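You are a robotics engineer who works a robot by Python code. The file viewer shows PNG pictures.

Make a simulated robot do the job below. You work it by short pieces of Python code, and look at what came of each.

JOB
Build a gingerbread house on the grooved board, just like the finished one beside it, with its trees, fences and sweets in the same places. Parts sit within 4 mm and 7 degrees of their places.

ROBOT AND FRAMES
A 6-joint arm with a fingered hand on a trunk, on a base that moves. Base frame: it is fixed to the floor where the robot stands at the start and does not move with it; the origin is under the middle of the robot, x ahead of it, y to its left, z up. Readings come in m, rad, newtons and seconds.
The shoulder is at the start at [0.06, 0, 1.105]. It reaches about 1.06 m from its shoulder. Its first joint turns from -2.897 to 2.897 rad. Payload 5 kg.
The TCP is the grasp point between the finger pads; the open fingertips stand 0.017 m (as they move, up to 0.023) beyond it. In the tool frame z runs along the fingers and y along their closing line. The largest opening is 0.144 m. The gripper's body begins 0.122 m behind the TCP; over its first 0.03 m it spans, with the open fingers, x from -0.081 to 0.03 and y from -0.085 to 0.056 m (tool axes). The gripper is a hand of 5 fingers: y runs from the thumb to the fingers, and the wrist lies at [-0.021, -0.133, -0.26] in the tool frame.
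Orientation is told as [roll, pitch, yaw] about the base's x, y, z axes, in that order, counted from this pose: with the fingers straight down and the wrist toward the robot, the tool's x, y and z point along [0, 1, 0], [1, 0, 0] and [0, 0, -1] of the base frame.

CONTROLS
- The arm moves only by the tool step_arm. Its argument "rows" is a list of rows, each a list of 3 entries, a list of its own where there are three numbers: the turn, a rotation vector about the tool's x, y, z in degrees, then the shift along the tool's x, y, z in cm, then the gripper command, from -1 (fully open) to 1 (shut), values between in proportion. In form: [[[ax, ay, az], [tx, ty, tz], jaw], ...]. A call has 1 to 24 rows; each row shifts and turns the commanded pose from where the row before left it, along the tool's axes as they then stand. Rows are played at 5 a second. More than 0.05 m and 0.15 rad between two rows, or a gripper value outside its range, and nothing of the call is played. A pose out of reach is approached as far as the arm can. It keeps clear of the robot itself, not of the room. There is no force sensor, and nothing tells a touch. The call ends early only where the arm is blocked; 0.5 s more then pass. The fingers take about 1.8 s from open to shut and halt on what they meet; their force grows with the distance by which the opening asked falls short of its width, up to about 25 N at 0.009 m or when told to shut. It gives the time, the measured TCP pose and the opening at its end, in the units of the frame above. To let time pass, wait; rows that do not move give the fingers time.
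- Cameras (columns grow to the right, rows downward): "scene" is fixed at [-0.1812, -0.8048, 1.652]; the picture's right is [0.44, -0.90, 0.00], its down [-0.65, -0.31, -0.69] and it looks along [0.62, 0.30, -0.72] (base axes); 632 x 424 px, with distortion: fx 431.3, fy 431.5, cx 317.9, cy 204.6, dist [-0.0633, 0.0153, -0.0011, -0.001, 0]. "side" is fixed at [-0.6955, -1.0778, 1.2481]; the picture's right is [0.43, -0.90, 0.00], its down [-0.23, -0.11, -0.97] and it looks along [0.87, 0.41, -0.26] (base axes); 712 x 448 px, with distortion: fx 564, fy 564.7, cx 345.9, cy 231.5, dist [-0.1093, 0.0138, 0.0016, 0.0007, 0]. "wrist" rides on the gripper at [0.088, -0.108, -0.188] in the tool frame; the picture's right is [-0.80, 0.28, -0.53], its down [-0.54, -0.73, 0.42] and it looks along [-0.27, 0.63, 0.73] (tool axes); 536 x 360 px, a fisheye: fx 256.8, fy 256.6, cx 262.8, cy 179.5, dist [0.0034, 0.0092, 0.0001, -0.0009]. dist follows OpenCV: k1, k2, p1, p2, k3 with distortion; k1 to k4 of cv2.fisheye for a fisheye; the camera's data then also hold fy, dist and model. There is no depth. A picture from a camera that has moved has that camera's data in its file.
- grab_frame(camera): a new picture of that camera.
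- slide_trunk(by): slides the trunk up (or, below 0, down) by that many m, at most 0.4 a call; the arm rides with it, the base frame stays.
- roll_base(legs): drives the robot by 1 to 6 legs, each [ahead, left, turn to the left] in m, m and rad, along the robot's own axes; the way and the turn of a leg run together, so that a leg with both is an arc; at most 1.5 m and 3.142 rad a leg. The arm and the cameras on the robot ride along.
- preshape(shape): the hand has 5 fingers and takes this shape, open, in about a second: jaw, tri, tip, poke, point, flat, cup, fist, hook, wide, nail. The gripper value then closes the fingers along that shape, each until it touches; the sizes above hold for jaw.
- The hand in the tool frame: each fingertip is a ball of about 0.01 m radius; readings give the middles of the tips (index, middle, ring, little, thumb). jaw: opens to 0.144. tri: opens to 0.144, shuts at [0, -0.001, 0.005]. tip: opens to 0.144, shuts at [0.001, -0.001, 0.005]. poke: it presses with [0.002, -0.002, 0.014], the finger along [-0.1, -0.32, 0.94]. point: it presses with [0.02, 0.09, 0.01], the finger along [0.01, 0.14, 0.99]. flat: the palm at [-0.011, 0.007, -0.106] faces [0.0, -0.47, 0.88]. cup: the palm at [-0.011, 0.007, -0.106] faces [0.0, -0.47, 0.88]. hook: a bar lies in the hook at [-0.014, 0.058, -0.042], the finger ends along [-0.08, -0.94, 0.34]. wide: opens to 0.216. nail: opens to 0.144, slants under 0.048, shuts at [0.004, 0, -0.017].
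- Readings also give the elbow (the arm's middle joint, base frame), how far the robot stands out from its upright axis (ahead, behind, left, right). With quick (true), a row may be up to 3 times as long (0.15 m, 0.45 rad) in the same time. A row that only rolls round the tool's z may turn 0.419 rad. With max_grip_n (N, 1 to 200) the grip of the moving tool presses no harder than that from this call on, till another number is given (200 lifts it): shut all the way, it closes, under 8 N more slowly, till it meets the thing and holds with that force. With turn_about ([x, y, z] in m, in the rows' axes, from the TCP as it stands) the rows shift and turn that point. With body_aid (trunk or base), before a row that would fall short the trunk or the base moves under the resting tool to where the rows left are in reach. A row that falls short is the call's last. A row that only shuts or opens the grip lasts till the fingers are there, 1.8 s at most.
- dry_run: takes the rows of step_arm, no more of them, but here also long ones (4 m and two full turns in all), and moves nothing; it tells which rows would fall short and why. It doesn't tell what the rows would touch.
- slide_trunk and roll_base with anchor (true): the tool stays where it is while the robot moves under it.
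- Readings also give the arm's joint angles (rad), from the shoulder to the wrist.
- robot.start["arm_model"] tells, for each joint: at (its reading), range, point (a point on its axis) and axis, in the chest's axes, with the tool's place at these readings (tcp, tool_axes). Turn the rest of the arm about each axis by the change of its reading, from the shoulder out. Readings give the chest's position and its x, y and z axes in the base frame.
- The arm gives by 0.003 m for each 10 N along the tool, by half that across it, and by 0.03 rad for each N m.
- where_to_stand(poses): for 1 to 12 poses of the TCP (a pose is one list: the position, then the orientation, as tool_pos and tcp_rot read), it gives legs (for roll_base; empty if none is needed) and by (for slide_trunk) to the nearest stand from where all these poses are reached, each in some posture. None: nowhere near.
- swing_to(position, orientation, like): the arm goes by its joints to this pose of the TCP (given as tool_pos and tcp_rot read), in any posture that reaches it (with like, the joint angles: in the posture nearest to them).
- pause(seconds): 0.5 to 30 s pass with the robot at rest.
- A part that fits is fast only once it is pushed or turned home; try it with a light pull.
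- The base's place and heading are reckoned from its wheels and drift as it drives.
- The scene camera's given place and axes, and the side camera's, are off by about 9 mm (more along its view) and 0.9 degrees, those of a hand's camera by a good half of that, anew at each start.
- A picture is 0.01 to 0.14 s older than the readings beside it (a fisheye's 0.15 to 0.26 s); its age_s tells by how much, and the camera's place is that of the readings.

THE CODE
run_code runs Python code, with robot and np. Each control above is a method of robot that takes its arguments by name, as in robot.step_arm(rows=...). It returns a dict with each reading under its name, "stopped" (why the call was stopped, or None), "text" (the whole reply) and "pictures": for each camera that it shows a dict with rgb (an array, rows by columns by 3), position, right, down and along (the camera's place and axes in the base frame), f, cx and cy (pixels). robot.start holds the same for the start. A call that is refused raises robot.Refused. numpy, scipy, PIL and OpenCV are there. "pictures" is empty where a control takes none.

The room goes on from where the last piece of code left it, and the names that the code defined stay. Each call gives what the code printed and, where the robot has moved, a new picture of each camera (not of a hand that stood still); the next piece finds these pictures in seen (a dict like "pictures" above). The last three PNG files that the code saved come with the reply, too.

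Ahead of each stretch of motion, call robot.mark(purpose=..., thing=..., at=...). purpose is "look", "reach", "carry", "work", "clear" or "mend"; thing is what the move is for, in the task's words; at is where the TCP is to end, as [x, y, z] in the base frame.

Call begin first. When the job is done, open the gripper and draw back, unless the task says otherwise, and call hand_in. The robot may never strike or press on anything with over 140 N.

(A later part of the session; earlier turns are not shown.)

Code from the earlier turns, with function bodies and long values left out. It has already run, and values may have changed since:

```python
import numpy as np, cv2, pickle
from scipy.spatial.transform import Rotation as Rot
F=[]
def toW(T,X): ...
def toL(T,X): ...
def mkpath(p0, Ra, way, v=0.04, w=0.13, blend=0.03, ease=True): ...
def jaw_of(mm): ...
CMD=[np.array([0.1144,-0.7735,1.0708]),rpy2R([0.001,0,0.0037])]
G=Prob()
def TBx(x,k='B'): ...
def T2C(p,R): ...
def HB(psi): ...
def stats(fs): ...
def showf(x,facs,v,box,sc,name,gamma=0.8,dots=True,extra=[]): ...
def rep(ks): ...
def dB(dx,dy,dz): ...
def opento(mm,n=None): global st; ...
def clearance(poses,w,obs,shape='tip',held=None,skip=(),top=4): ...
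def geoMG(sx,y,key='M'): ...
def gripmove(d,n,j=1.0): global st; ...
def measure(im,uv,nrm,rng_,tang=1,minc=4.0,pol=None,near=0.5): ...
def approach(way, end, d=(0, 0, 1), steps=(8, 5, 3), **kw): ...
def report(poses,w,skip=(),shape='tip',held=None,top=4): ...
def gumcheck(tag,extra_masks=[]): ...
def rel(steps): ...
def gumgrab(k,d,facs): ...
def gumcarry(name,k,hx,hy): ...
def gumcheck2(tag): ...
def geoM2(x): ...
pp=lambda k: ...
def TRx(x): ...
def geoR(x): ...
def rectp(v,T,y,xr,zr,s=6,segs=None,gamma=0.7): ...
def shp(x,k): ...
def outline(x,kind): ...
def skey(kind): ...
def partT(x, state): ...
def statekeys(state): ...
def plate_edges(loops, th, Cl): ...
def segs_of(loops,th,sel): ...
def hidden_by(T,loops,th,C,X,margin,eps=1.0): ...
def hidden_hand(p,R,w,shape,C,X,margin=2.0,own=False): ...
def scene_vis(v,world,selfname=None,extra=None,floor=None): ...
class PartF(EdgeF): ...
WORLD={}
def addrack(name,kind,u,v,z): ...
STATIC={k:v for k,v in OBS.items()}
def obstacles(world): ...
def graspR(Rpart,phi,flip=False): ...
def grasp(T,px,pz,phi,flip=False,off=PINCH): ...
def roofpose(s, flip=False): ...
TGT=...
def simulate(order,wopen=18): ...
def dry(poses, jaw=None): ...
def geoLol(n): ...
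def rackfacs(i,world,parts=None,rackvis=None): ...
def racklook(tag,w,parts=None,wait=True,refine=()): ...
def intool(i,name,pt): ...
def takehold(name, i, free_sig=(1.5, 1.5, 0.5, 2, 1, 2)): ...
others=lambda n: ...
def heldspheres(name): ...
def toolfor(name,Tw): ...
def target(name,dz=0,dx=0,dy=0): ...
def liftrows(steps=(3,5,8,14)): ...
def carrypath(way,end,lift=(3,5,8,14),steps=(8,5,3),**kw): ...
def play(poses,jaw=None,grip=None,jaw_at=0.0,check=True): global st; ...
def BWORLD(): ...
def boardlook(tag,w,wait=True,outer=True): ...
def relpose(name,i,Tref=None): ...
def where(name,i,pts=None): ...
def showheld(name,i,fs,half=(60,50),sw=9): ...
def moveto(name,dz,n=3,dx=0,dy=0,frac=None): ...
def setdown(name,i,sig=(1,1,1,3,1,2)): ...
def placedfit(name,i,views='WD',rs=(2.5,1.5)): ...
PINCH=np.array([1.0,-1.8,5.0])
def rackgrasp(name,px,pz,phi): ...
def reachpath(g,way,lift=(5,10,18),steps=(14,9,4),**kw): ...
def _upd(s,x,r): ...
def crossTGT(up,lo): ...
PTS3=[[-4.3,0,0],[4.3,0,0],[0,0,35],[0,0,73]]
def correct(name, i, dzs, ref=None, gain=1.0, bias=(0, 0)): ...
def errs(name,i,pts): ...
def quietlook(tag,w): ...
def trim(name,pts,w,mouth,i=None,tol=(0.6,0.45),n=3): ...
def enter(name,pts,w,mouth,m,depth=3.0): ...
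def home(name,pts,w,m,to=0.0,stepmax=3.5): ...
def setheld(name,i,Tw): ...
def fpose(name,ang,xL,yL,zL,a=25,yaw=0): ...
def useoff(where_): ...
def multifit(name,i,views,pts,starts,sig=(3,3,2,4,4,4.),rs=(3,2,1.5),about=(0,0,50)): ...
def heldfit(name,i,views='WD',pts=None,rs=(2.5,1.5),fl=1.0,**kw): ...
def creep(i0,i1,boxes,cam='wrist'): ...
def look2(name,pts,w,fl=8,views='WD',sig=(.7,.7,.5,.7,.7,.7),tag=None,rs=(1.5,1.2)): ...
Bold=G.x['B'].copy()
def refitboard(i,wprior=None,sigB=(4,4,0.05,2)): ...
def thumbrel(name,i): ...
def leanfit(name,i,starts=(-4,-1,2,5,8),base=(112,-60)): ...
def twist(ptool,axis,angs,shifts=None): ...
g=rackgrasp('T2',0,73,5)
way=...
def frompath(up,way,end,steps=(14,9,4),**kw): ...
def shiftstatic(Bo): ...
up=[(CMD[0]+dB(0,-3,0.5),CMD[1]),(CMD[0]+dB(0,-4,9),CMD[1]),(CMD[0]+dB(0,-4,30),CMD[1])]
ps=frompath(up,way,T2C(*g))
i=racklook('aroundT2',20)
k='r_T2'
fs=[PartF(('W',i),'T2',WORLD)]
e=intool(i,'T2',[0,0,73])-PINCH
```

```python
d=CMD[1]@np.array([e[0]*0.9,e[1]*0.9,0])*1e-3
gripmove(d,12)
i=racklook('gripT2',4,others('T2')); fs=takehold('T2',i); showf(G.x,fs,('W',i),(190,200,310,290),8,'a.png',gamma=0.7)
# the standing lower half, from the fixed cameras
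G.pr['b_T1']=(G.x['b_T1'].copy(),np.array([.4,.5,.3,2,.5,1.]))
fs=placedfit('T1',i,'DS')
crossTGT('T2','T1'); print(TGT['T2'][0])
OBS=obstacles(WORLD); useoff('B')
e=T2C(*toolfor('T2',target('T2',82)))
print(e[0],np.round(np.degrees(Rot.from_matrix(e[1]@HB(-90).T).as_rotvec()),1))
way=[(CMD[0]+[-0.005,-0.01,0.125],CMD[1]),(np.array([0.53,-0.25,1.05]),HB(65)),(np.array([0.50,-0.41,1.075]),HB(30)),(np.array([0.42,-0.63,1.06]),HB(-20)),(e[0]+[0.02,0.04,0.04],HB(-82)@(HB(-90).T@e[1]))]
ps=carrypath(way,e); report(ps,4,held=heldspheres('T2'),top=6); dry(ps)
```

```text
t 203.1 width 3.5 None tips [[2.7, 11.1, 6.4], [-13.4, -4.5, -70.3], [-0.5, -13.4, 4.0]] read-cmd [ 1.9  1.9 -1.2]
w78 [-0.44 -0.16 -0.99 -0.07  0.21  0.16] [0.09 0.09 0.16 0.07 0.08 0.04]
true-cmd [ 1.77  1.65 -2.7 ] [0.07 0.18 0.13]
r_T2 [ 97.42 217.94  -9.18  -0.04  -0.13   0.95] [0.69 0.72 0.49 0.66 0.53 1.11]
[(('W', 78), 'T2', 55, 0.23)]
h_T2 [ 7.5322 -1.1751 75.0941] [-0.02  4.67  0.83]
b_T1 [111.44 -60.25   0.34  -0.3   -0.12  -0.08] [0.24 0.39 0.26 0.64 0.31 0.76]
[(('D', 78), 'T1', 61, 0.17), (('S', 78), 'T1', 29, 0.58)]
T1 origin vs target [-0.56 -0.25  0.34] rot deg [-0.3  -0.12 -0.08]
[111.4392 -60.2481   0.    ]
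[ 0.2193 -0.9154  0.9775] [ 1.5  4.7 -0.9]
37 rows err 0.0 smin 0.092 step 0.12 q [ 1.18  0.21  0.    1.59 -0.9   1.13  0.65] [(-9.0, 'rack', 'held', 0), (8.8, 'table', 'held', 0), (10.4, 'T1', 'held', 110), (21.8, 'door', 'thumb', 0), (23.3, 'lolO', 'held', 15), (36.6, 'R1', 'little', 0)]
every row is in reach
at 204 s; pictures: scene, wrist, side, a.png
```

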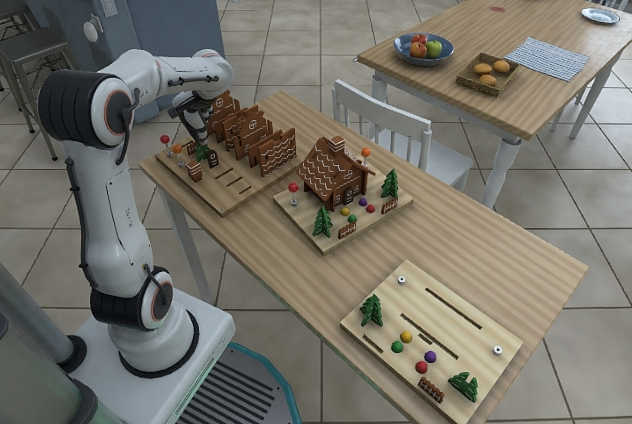

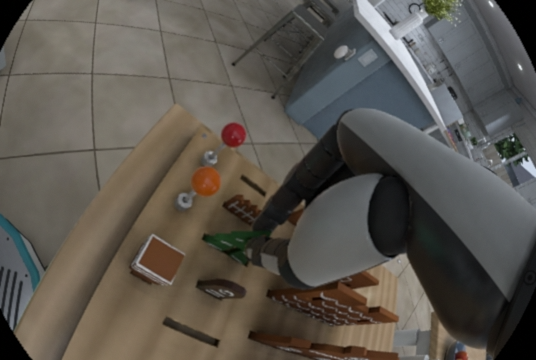

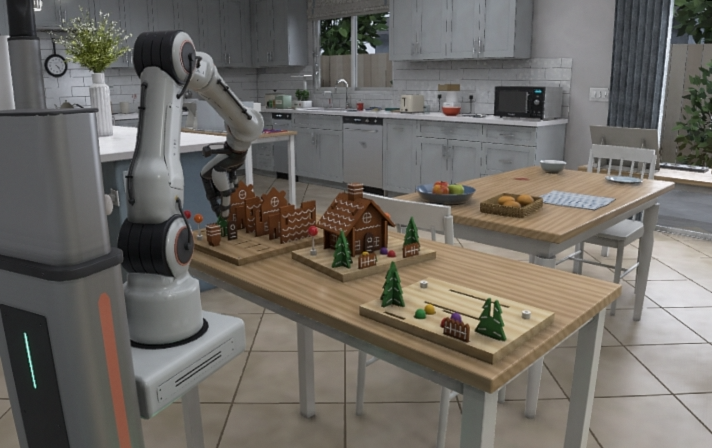

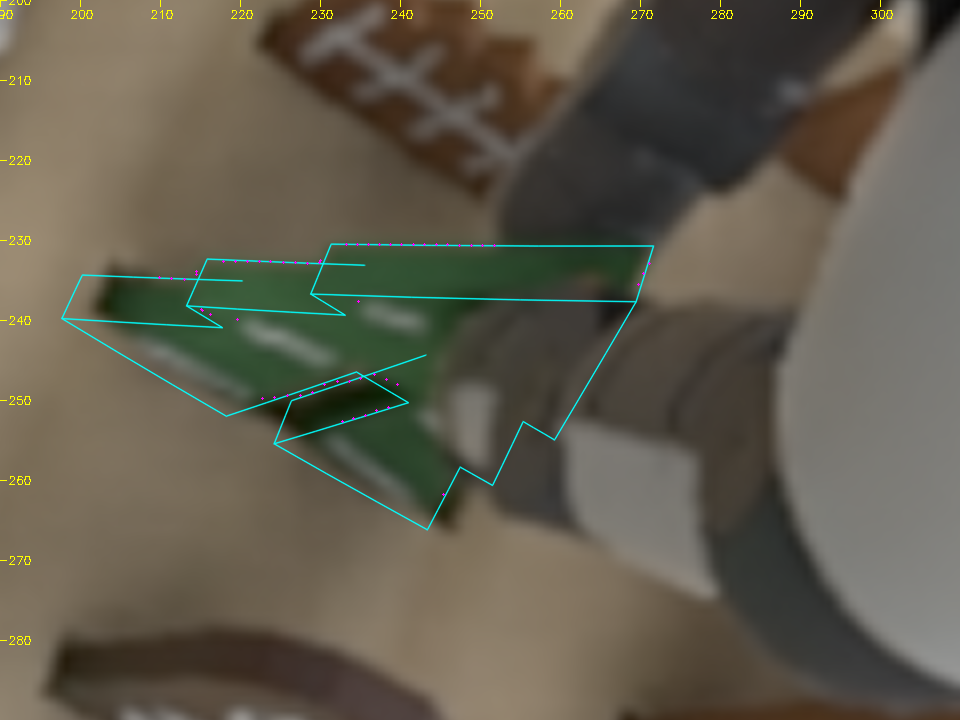

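```python
robot.mark(purpose='carry',thing='right tree, upper half',at=list(toolfor('T2',target('T2',0))[0]))
play(ps)
i=boardlook('T2over',4)
fs=multifit('T2',i,'WD',PTS3,[(0,0,0,rx,ry,0) for rx in (-3,0,3) for ry in (-4,0,4)],about=(0,0,73)); 
G.pr['b_T1']=(G.x['b_T1'].copy(),np.array([.4,.5,.3,1,.5,1.])); f1=placedfit('T1',i,'WD'); crossTGT('T2','T1'); where('T2',i,PTS3)
showheld('T2',i,fs+f1)
```

```text
t 213.2 rows 37 read-cmd mm [0.1 2.6 1.1] deg [-0.03 -0.09 -0.08] width 1.8 trunk [-0.364, 0.226]
w79 [-0.23 -0.33  0.37 -0.05 -0.16  0.03] [0.32 0.41 0.27 0.11 0.11 0.04]
[(('W', 79), 'board', 414, 0.15)]
true-cmd [-0.67  2.62  1.7 ] [-0.   -0.16 -0.08]
177.3 [ 6.8 -3.1 76.1 -2.7  0.5  2. ] (0, 0, 0, -3, 0, 0)
176.6 [ 7.8 -3.4 75.8 -2.6  0.9  2.4] (0, 0, 0, -3, 4, 0)
174.1 [ 6.4 -3.  76.2 -2.8  0.4  1.8] (0, 0, 0, -3, -4, 0)
164.6 [ 6.3 -2.6 75.8 -2.  -0.1  2.2] (0, 0, 0, 0, 0, 0)
h_T2 [ 6.82 -3.11 76.13 -2.67  0.48  1.95] [0.27 0.18 0.29 0.24 0.3  0.33]
[(('W', 79), 'T2', 136, 0.41), (('D', 79), 'T2', 89, 0.3)]
T2 origin vs target [ 1.85 -2.3  81.83] rot deg [-2.72  0.63  1.87]
  pts-target [[1.86, -2.44, 81.88], [1.85, -2.16, 81.77], [2.21, -0.63, 81.78], [2.6, 1.17, 81.74]]
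b_T1 [111.42 -60.22   0.27  -0.05  -0.17   0.21] [0.25 0.34 0.25 0.43 0.31 0.61]
[(('W', 79), 'T1', 39, 0.61), (('D', 79), 'T1', 61, 0.16)]
T1 origin vs target [-0.58 -0.22  0.27] rot deg [-0.05 -0.17  0.21]
T2 origin vs target [ 1.52 -2.22 81.83] rot deg [-2.77  0.4   1.58]
  pts-target [[1.52, -2.34, 81.87], [1.52, -2.11, 81.8], [1.74, -0.53, 81.79], [1.98, 1.31, 81.75]]
at 214 s; pictures: scene, wrist, side, a.png, b.png
```

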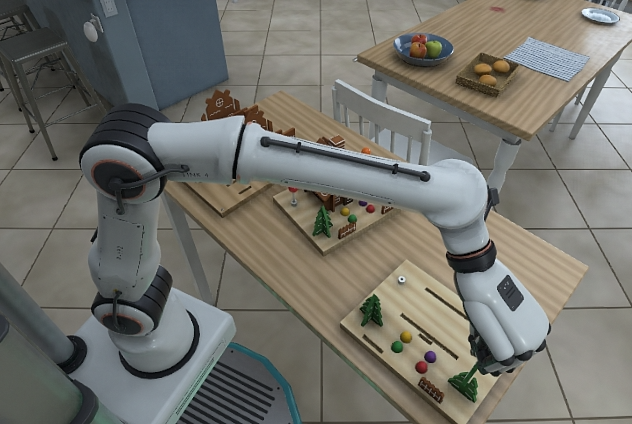

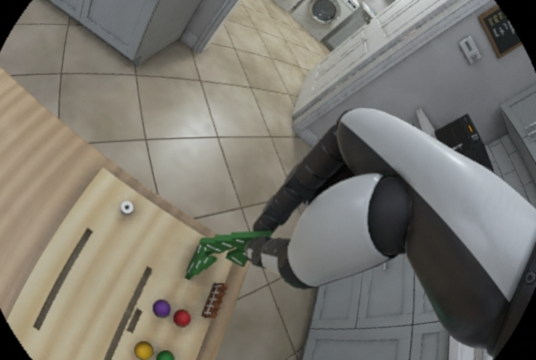

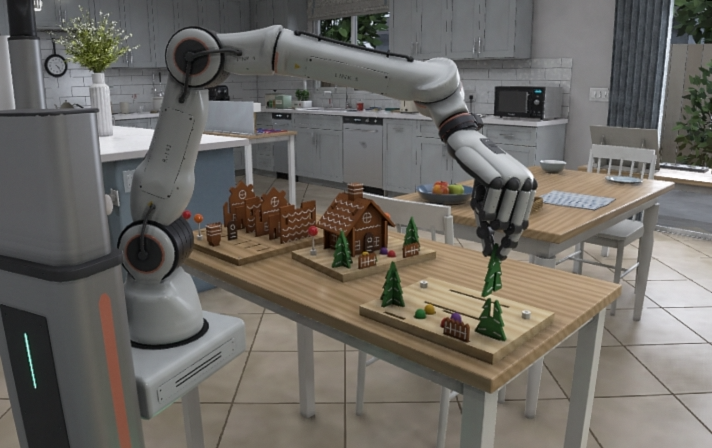

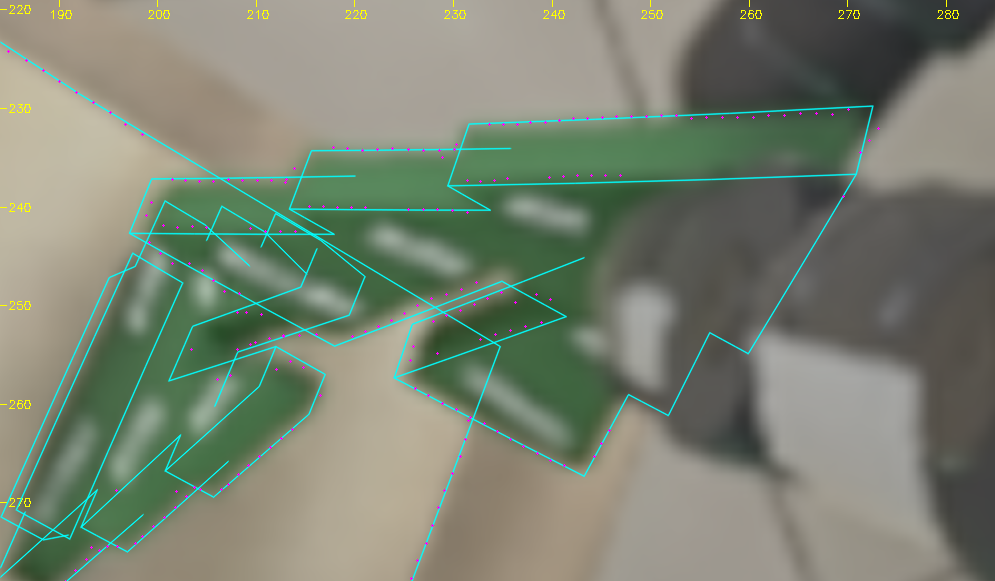

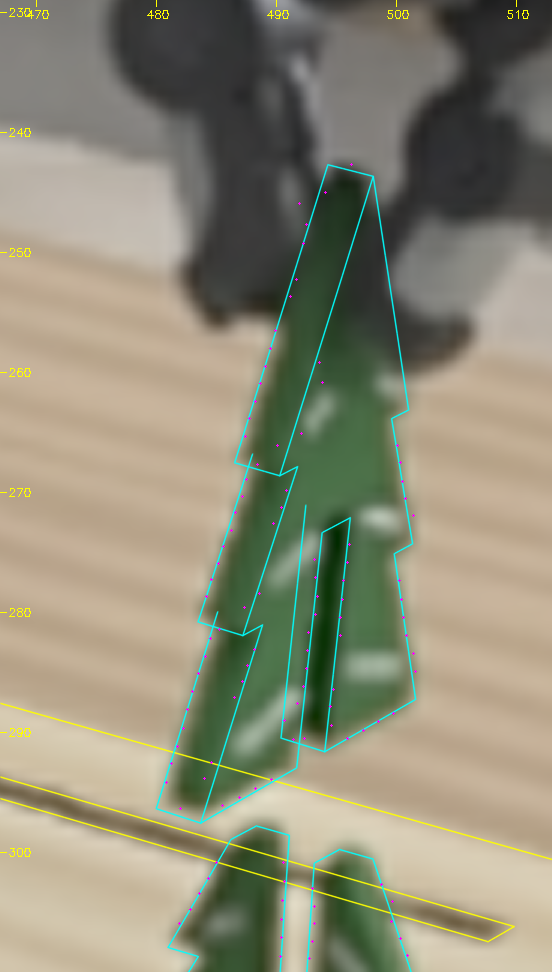

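```python
moveto('T2',69.5,3)
i,m=look2('T2',PTS3,4,fl=1); showheld('T2',i,F[i]['hf'])
```

```text
t 214.7 rows 3 read-cmd mm [-0.9  2.2  0.1] deg [ 0.04 -0.   -0.06] width 1.8 trunk [-0.364, 0.226]
80 T2 err [[0.63, -0.89, 68.4], [0.61, -0.89, 68.41], [0.59, -0.88, 68.4], [0.55, -0.86, 68.4]] rot [ 0.1 -0.  -0.1] h [ 6.6 -3.  76.1 -2.6  0.4  1.8] [('W', 134, 0.35), ('D', 89, 0.32)]
at 215 s; pictures: scene, wrist, side, a.png, b.png
```

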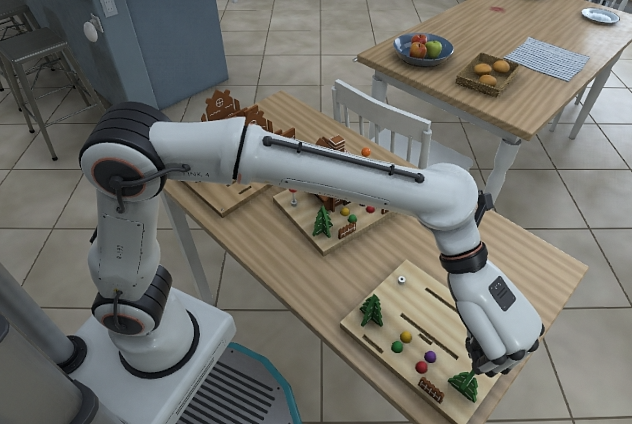

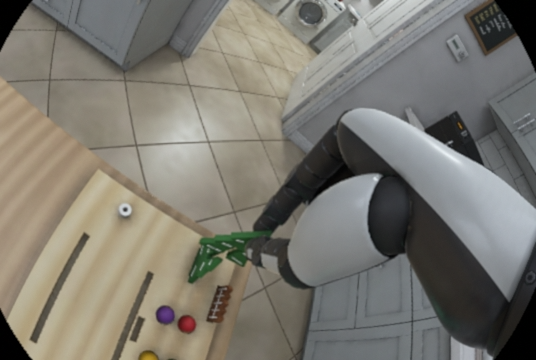

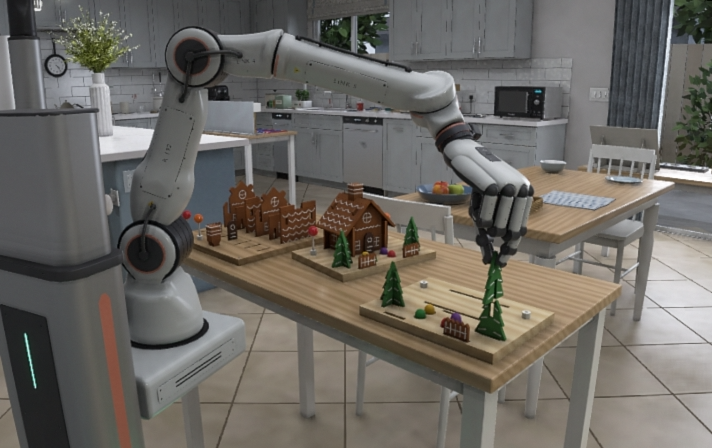

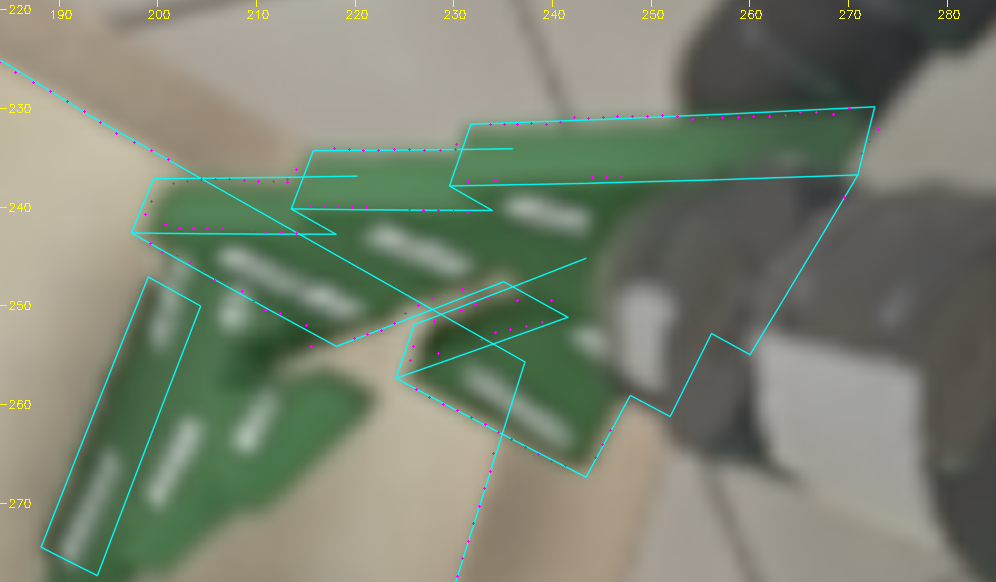

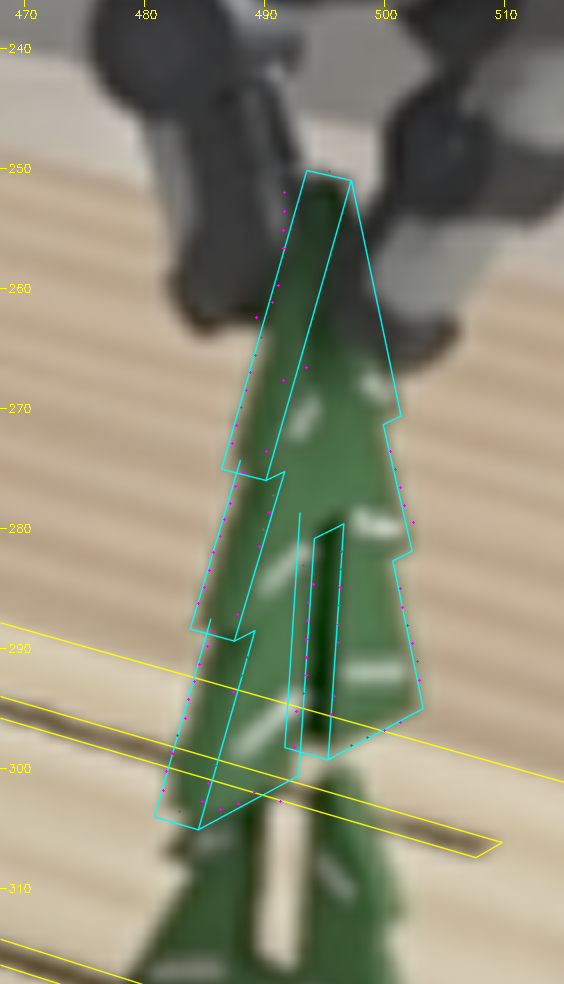

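```python
rel([(-0.6,0.85,z) for z in (-0.4,-3,-9,-17,-25,-29.5,-31.6)])
i,m=look2('T2',PTS3,4,fl=1)
G.pr['b_T1']=(G.x['b_T1'].copy(),np.array([.3,.4,.3,1,.3,.6])); f1=placedfit('T1',i,'WD'); showheld('T2',i,F[i]['hf']+f1)
```

```text
t 216.9 rows 7 read-cmd mm [-1.5  2.1 -1.4] deg [ 0.12  0.03 -0.  ] width 1.8 trunk [-0.364, 0.226]
81 T2 err [[0.45, 0.0, 35.64], [0.41, 0.0, 35.66], [0.46, 0.07, 35.65], [0.49, 0.15, 35.65]] rot [-0.  -0.1 -0.3] h [ 6.5 -3.2 75.9 -2.7  0.3  1.6] [('W', 116, 0.31), ('D', 69, 0.44)]
b_T1 [111.36 -60.15   0.24  -0.    -0.29   0.09] [0.21 0.28 0.26 0.39 0.24 0.46]
[(('W', 81), 'T1', 43, 0.47), (('D', 81), 'T1', 45, 0.51)]
T1 origin vs target [-0.64 -0.15  0.24] rot deg [-0.   -0.29  0.09]
at 217 s; pictures: scene, wrist, side, a.png, b.png
```

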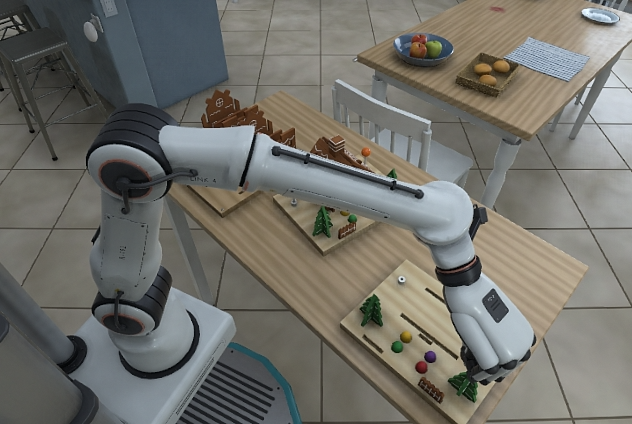

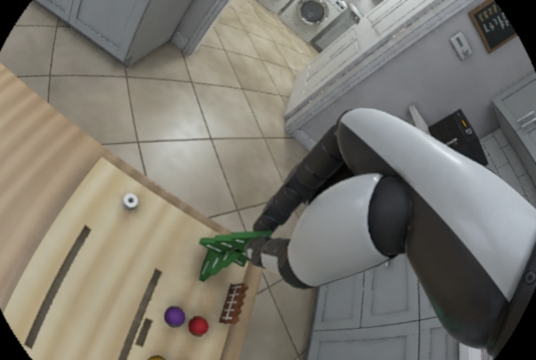

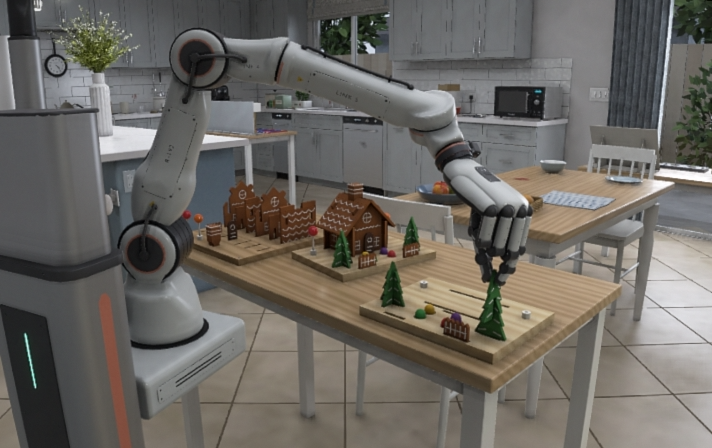

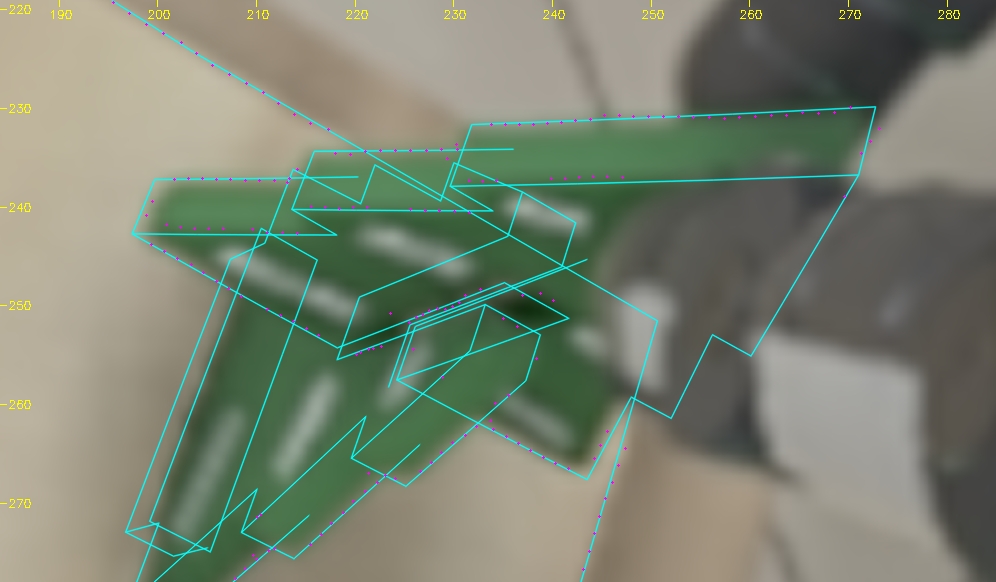

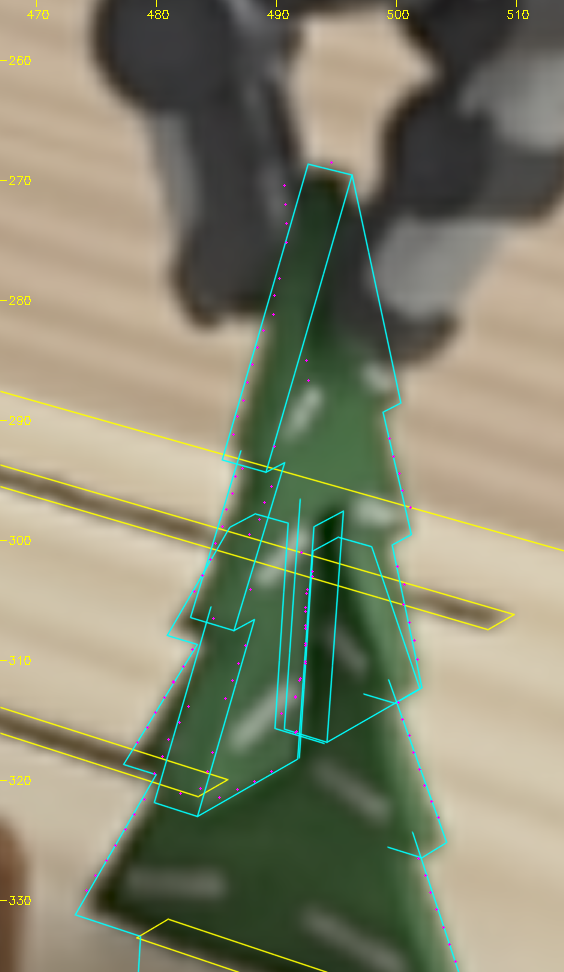

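```python
crossTGT('T2','T1')
rel([(-0.55,0,z) for z in (-1.2,-2.8,-4.6,-6.3)])
i,m=look2('T2',PTS3,4,fl=1,sig=(1,1,.7,1.2,1.2,1))
G.pr['b_T1']=(G.x['b_T1'].copy(),np.array([.3,.4,.3,1,.3,.6])); f1=placedfit('T1',i,'WD'); showheld('T2',i,F[i]['hf']+f1)
```

```text
t 218.4 rows 4 read-cmd mm [-1.5  1.3 -0.4] deg [-0.01  0.02 -0.  ] width 1.8 trunk [-0.364, 0.226]
82 T2 err [[-0.16, 0.05, 29.98], [-0.2, 0.05, 30.03], [-0.16, 0.23, 30.0], [-0.15, 0.43, 30.0]] rot [-0.  -0.3 -0.2] h [ 6.6 -3.2 75.7 -2.5  0.2  1.5] [('W', 111, 0.37), ('D', 67, 0.49)]
b_T1 [111.36 -60.05   0.24   0.18  -0.42   0.06] [0.21 0.28 0.26 0.41 0.25 0.46]
[(('W', 82), 'T1', 41, 0.5), (('D', 82), 'T1', 45, 0.37)]
T1 origin vs target [-0.64 -0.05  0.24] rot deg [ 0.18 -0.42  0.06]
at 219 s; pictures: scene, wrist, side, a.png, b.png
```

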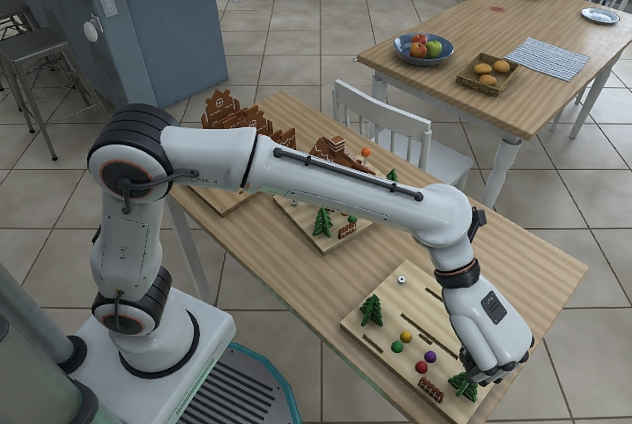

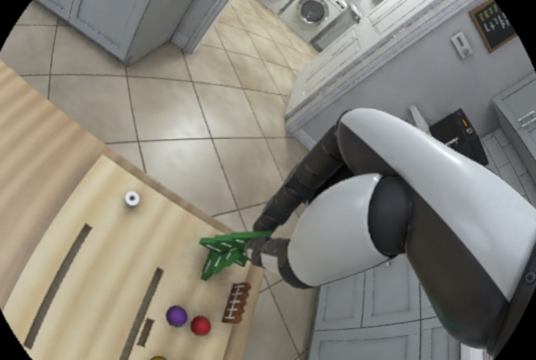

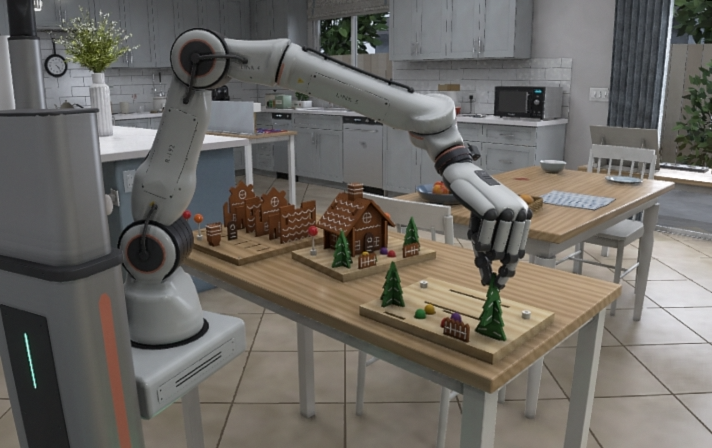

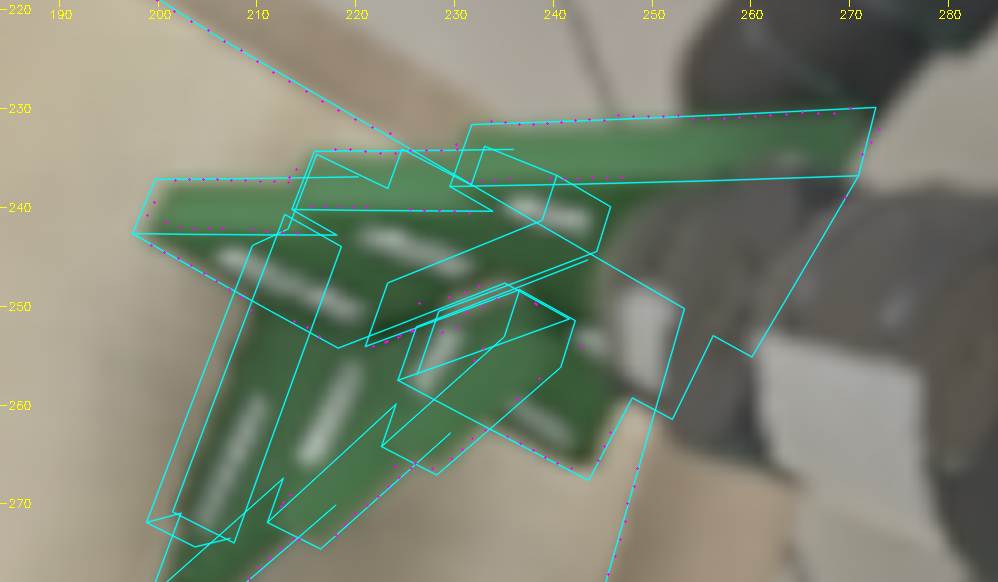

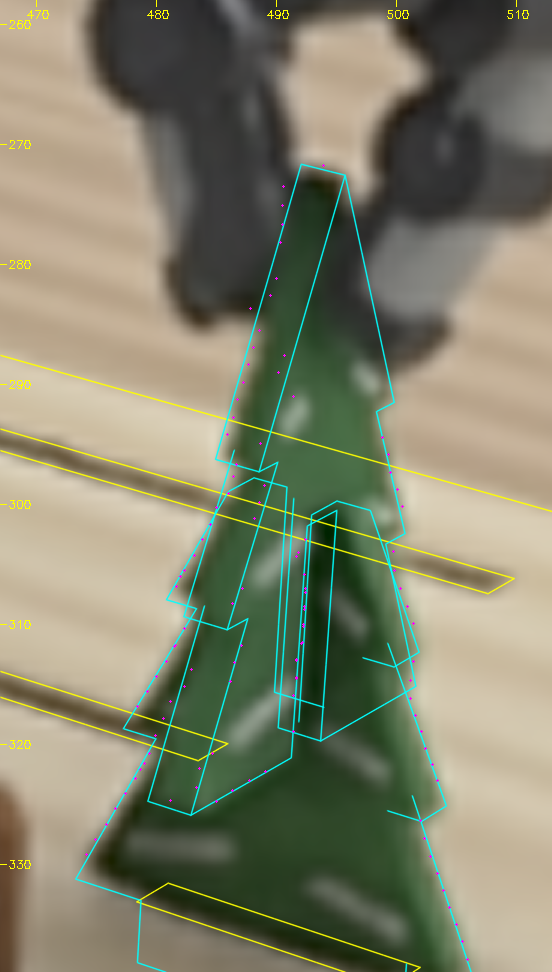

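```python
rel([(0.1,-0.1,z) for z in (-4,-10,-16,-20,-22.5)])
i,m=look2('T2',PTS3,4,fl=1,sig=(1,1,.7,1.2,1.2,1))
if m[2]<9:
    setdown('T2',i); G.x['b_T2'][2]=0.3; G.pr['b_T2']=(G.x['b_T2'].copy(),np.array([1,1,2,1.5,1.5,2.]))
    robot.mark(purpose='clear',thing='right tree, upper half',at=list(CMD[0]))
    opento(22)
    i=quietlook('T2rel',22); fs=placedfit('T2',i); showheld('T2',i,fs); print(G.x['w%d'%i])
```

```text
t 220.4 rows 5 read-cmd mm [-1.8  4.1 -0.2] deg [ 0.04 -0.   -0.  ] width 1.8 trunk [-0.364, 0.226]
83 T2 err [[-1.08, 0.01, 7.51], [-1.06, 0.01, 7.52], [-1.14, 0.04, 7.51], [-1.23, 0.07, 7.51]] rot [ 0.1 -0.   0.1] h [ 6.8 -3.  75.8 -2.4  0.4  1.9] [('W', 102, 0.4), ('D', 56, 0.41)]
t 222.6 width 19.7 None
b_T2 [111.75 -59.19   0.22   0.     1.16   0.07] [0.42 0.63 0.76 0.44 0.54 0.67]
[(('W', 84), 'T2', 98, 0.44), (('D', 84), 'T2', 53, 0.6)]
T2 origin vs target [-0.95  0.4   0.22] rot deg [0.   1.16 0.07]
[ 1.0047 -0.7051 -0.1631 -0.0211 -0.1489  0.0221]
at 223 s; pictures: scene, wrist, side, a.png, b.png
```

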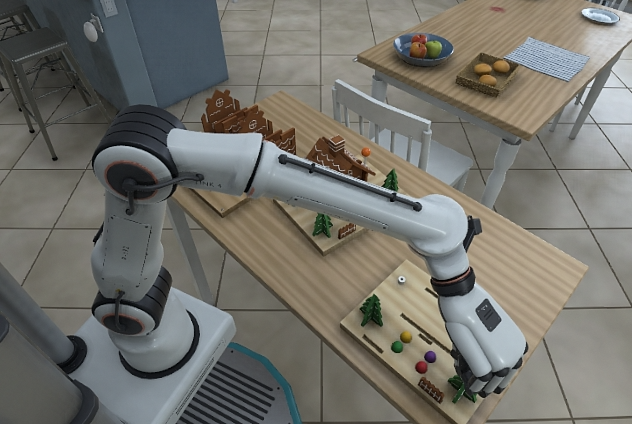

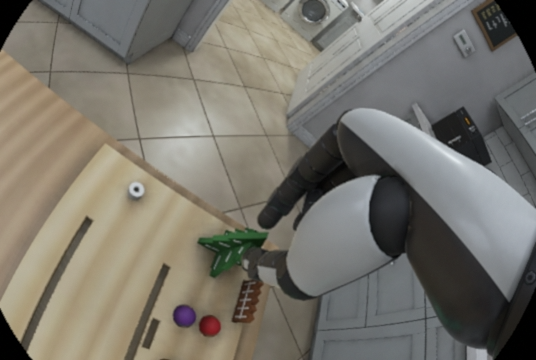

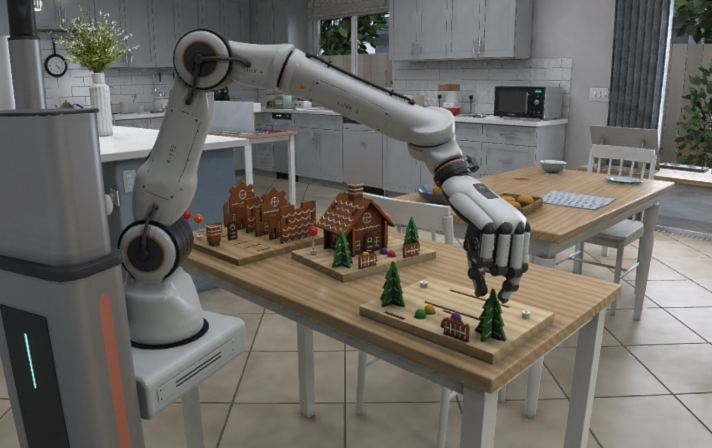

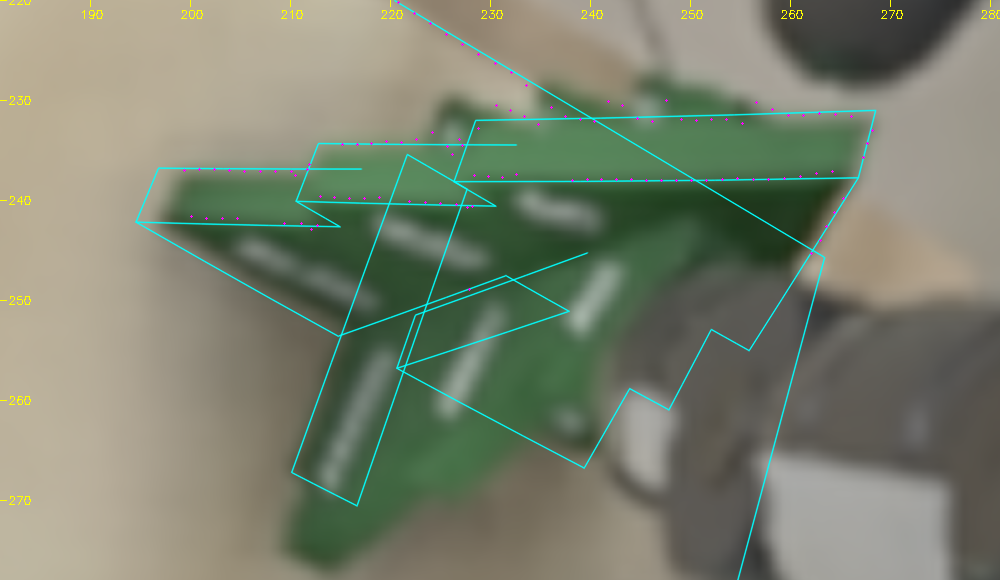

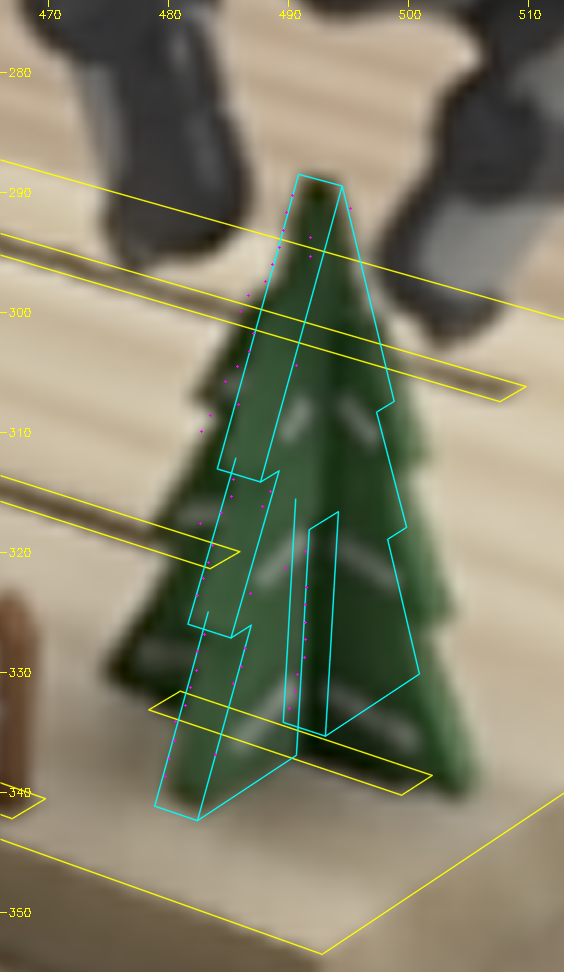

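```python
OBS=obstacles(WORLD); useoff('R')
for phi in (3,6,10):
    g=rackgrasp('door',0,42,phi); gb=grasp(target('door'),0,42,phi,off=PINCH)
    print(phi,clearance([g],20,OBS,'tip',None,('door',),3),clearance([gb],20,OBS,'tip',None,('door',),3))
g=rackgrasp('door',0,42,6)
up=[(CMD[0]+dB(0,0,4),CMD[1]),(CMD[0]+dB(0,0,14),CMD[1]),(CMD[0]+dB(0,0,32),CMD[1])]
way=[(CMD[0]+[0.01,0.02,0.065],HB(-82)@(HB(-90).T@CMD[1])),(np.array([0.42,-0.63,1.0]),HB(-20)),(np.array([0.50,-0.41,1.04]),HB(35)),(np.array([0.53,-0.22,1.01]),HB(78)),(g[0]+[0,-0.005,0.085],g[1])]
ps=frompath(up,way,T2C(*g)); report(ps,20,top=6); dry(ps)
```

```text
3 [(3.5, 'R1', 'little', 0), (29.3, 'G2', 'little', 0), (31.5, 'rack', 'index', 0)] [(25.6, 'gPur', 'thumb', 0), (26.2, 'gYel', 'thumb', 0), (30.9, 'board', 'index', 0)]
6 [(8.1, 'R1', 'little', 0), (31.6, 'rack', 'index', 0), (33.0, 'G2', 'little', 0)] [(25.6, 'gPur', 'thumb', 0), (26.2, 'gYel', 'thumb', 0), (30.9, 'board', 'index', 0)]
10 [(14.4, 'R1', 'little', 0), (31.6, 'rack', 'index', 0), (37.8, 'chim', 'thumb', 0)] [(25.6, 'gPur', 'thumb', 0), (26.3, 'gYel', 'thumb', 0), (30.9, 'board', 'index', 0)]
31 rows err 0.0 smin 0.078 step 0.16 q [-0.15  0.08  0.    2.03  0.54  0.9  -1.85] [(4.4, 'T1', 'thumb', 0), (5.7, 'T2', 'thumb', 0), (6.2, 'door', 'thumb', 92), (9.1, 'R1', 'little', 92), (31.6, 'rack', 'index', 92), (33.4, 'G2', 'little', 92)]
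every row is in reach
at 223 s; pictures: scene, wrist, side
```

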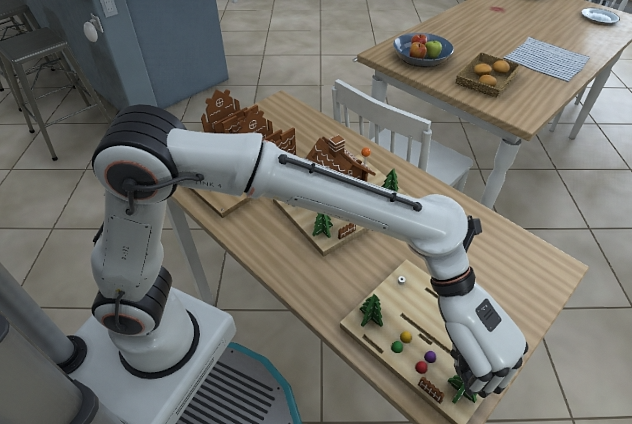

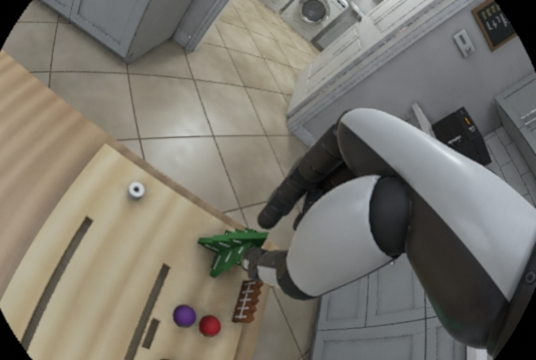

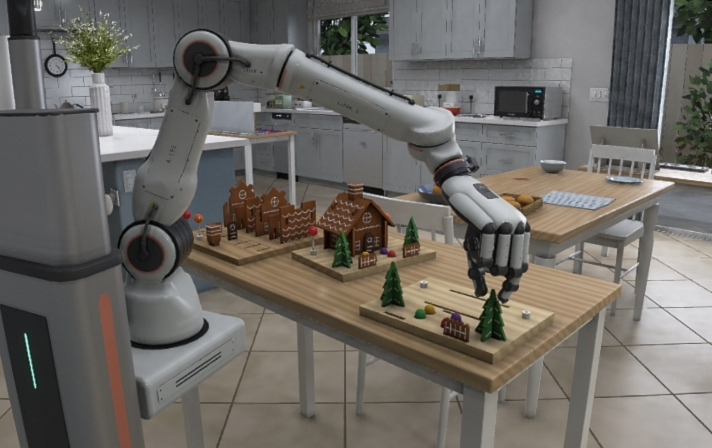

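```python
g=rackgrasp('door',0,42,10)
way[-1]=(g[0]+[-0.005,-0.005,0.085],g[1])
ps=frompath(up,way,T2C(*g)); report(ps,20,top=5)
robot.mark(purpose='reach',thing='door',at=list(g[0]))
play(ps,jaw=jaw_of(21))
def aroundfit(name,pt,w=20):
    i=racklook('around'+name,w)
    k='r_'+name; G.pr[k]=(G.x[k].copy(),np.array([1.5,1.5,0.5,1.5,1,1.]))
    fs=[PartF(('W',i),name,WORLD)]; G.solve(fs,free=[k],rs=(2.5,1.5)); rep([k]); stats(fs)
    e=intool(i,name,pt)-PINCH; print('off',np.round(e,2))
    showf(G.x,F[i]['facs']+fs,('W',i),(100,100,400,350),3.5,'a.png',gamma=0.7); return i,e
i,e=aroundfit('door',[0,0,42])
```

```text
31 rows err 0.0 smin 0.078 step 0.16 q [-0.17  0.04  0.    2.08  0.57  0.82 -1.86] [(4.4, 'T1', 'thumb', 0), (5.7, 'T2', 'thumb', 0), (6.2, 'door', 'thumb', 92), (15.4, 'R1', 'little', 92), (31.6, 'rack', 'index', 92)]
t 230.6 rows 31 read-cmd mm [-0.7  1.  -1.9] deg [ 0.05  0.14 -0.35] width 19.7 trunk [-0.364, 0.226]
w85 [ 0.36 -0.04 -1.42 -0.21  0.13 -0.03] [0.08 0.09 0.15 0.06 0.09 0.04]
true-cmd [ 0.76  2.31 -3.55] [-0.16  0.34 -0.27]
r_door [ 97.2  169.17   0.41   0.02   0.11  -0.1 ] [0.66 0.72 0.48 0.77 0.79 0.95]
[(('W', 85), 'door', 28, 0.29)]
off [-1.89 -0.72 -3.32]
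at 231 s; pictures: scene, wrist, side, a.png
```

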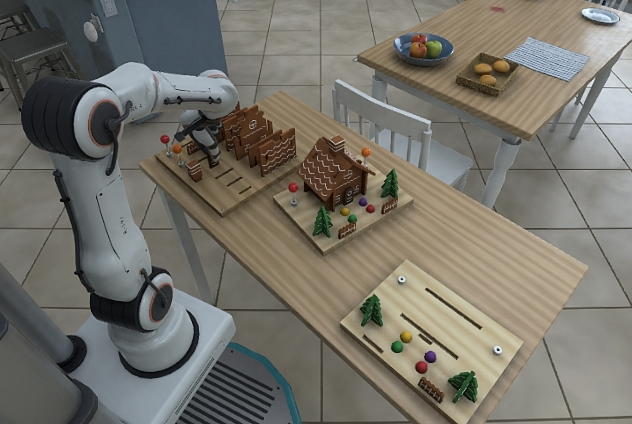

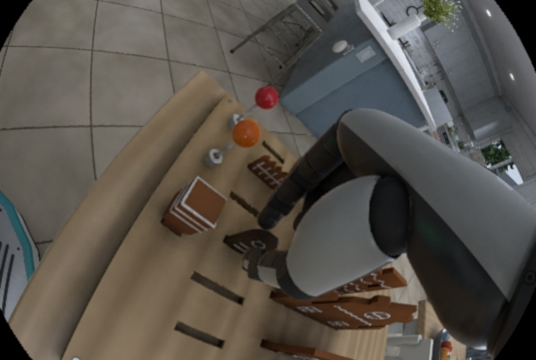

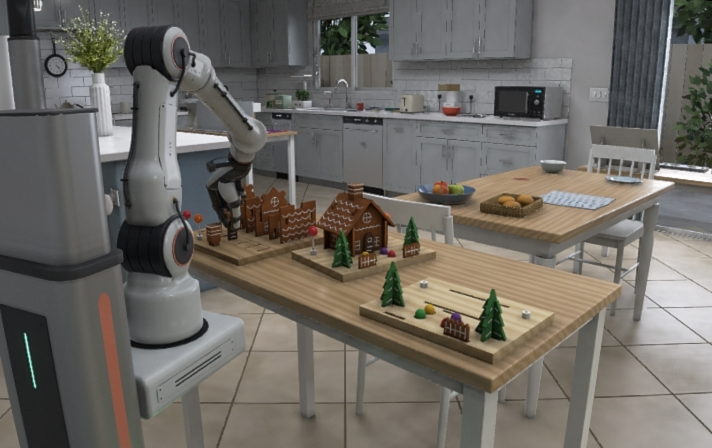

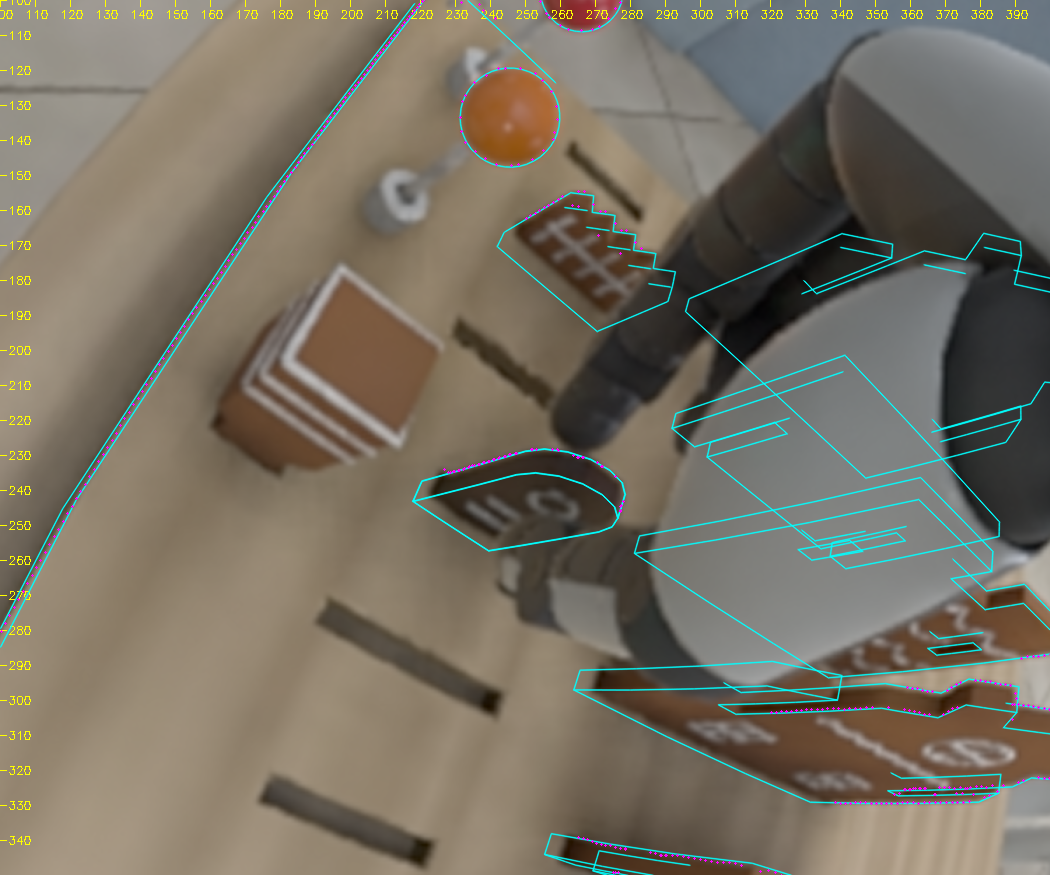

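```python
d=CMD[1]@np.array([-1.6,-0.7,-1.5])*1e-3
gripmove(d,12)
i=racklook('gripdoor',4,others('door')); fs=takehold('door',i); showf(G.x,fs,('W',i),(190,200,310,290),8,'a.png',gamma=0.6)
OBS=obstacles(WORLD); useoff('B')
e=T2C(*toolfor('door',target('door',24)))
way=[(CMD[0]+[-0.005,-0.005,0.12],CMD[1]),(np.array([0.52,-0.25,1.03]),HB(75)),(np.array([0.50,-0.41,1.05]),HB(52)),(np.array([0.43,-0.62,1.01]),HB(25)),(e[0]+[0.02,0.035,0.06],HB(3)@(HB(0).T@e[1]))]
ps=carrypath(way,e); report(ps,4,held=heldspheres('door'),top=6); dry(ps); print(e[0])
```

```text
t 232.8 width 3.7 None tips [[1.8, 10.0, 6.1], [-12.3, -4.8, -75.2], [-0.6, -13.2, 3.9]] read-cmd [ 2.2  1.9 -3.6]
w86 [-0.3  -0.37 -0.29 -0.14  0.15 -0.04] [0.08 0.1  0.15 0.06 0.09 0.04]
true-cmd [ 1.29  2.08 -4.04] [-0.12  0.29 -0.3 ]
r_door [ 97.51 169.5    0.45   0.15   0.41  -0.11] [0.8  0.87 0.49 0.96 0.84 1.92]
[(('W', 86), 'door', 20, 0.23)]
h_door [ 8.0967 -1.292  43.988 ] [ 0.38 10.18  0.17]
31 rows err 0.0 smin 0.091 step 0.09 q [ 1.33  0.11  0.    1.93  0.49  0.83 -1.72] [(-7.9, 'rack', 'held', 0), (9.5, 'board', 'held', 92), (9.9, 'table', 'held', 0), (13.1, 'gPur', 'held', 92), (14.3, 'gYel', 'held', 92), (18.3, 'R1', 'little', 0)]
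every row is in reach
[ 0.2951 -0.8227  0.8887]
at 233 s; pictures: scene, wrist, side, a.png
```

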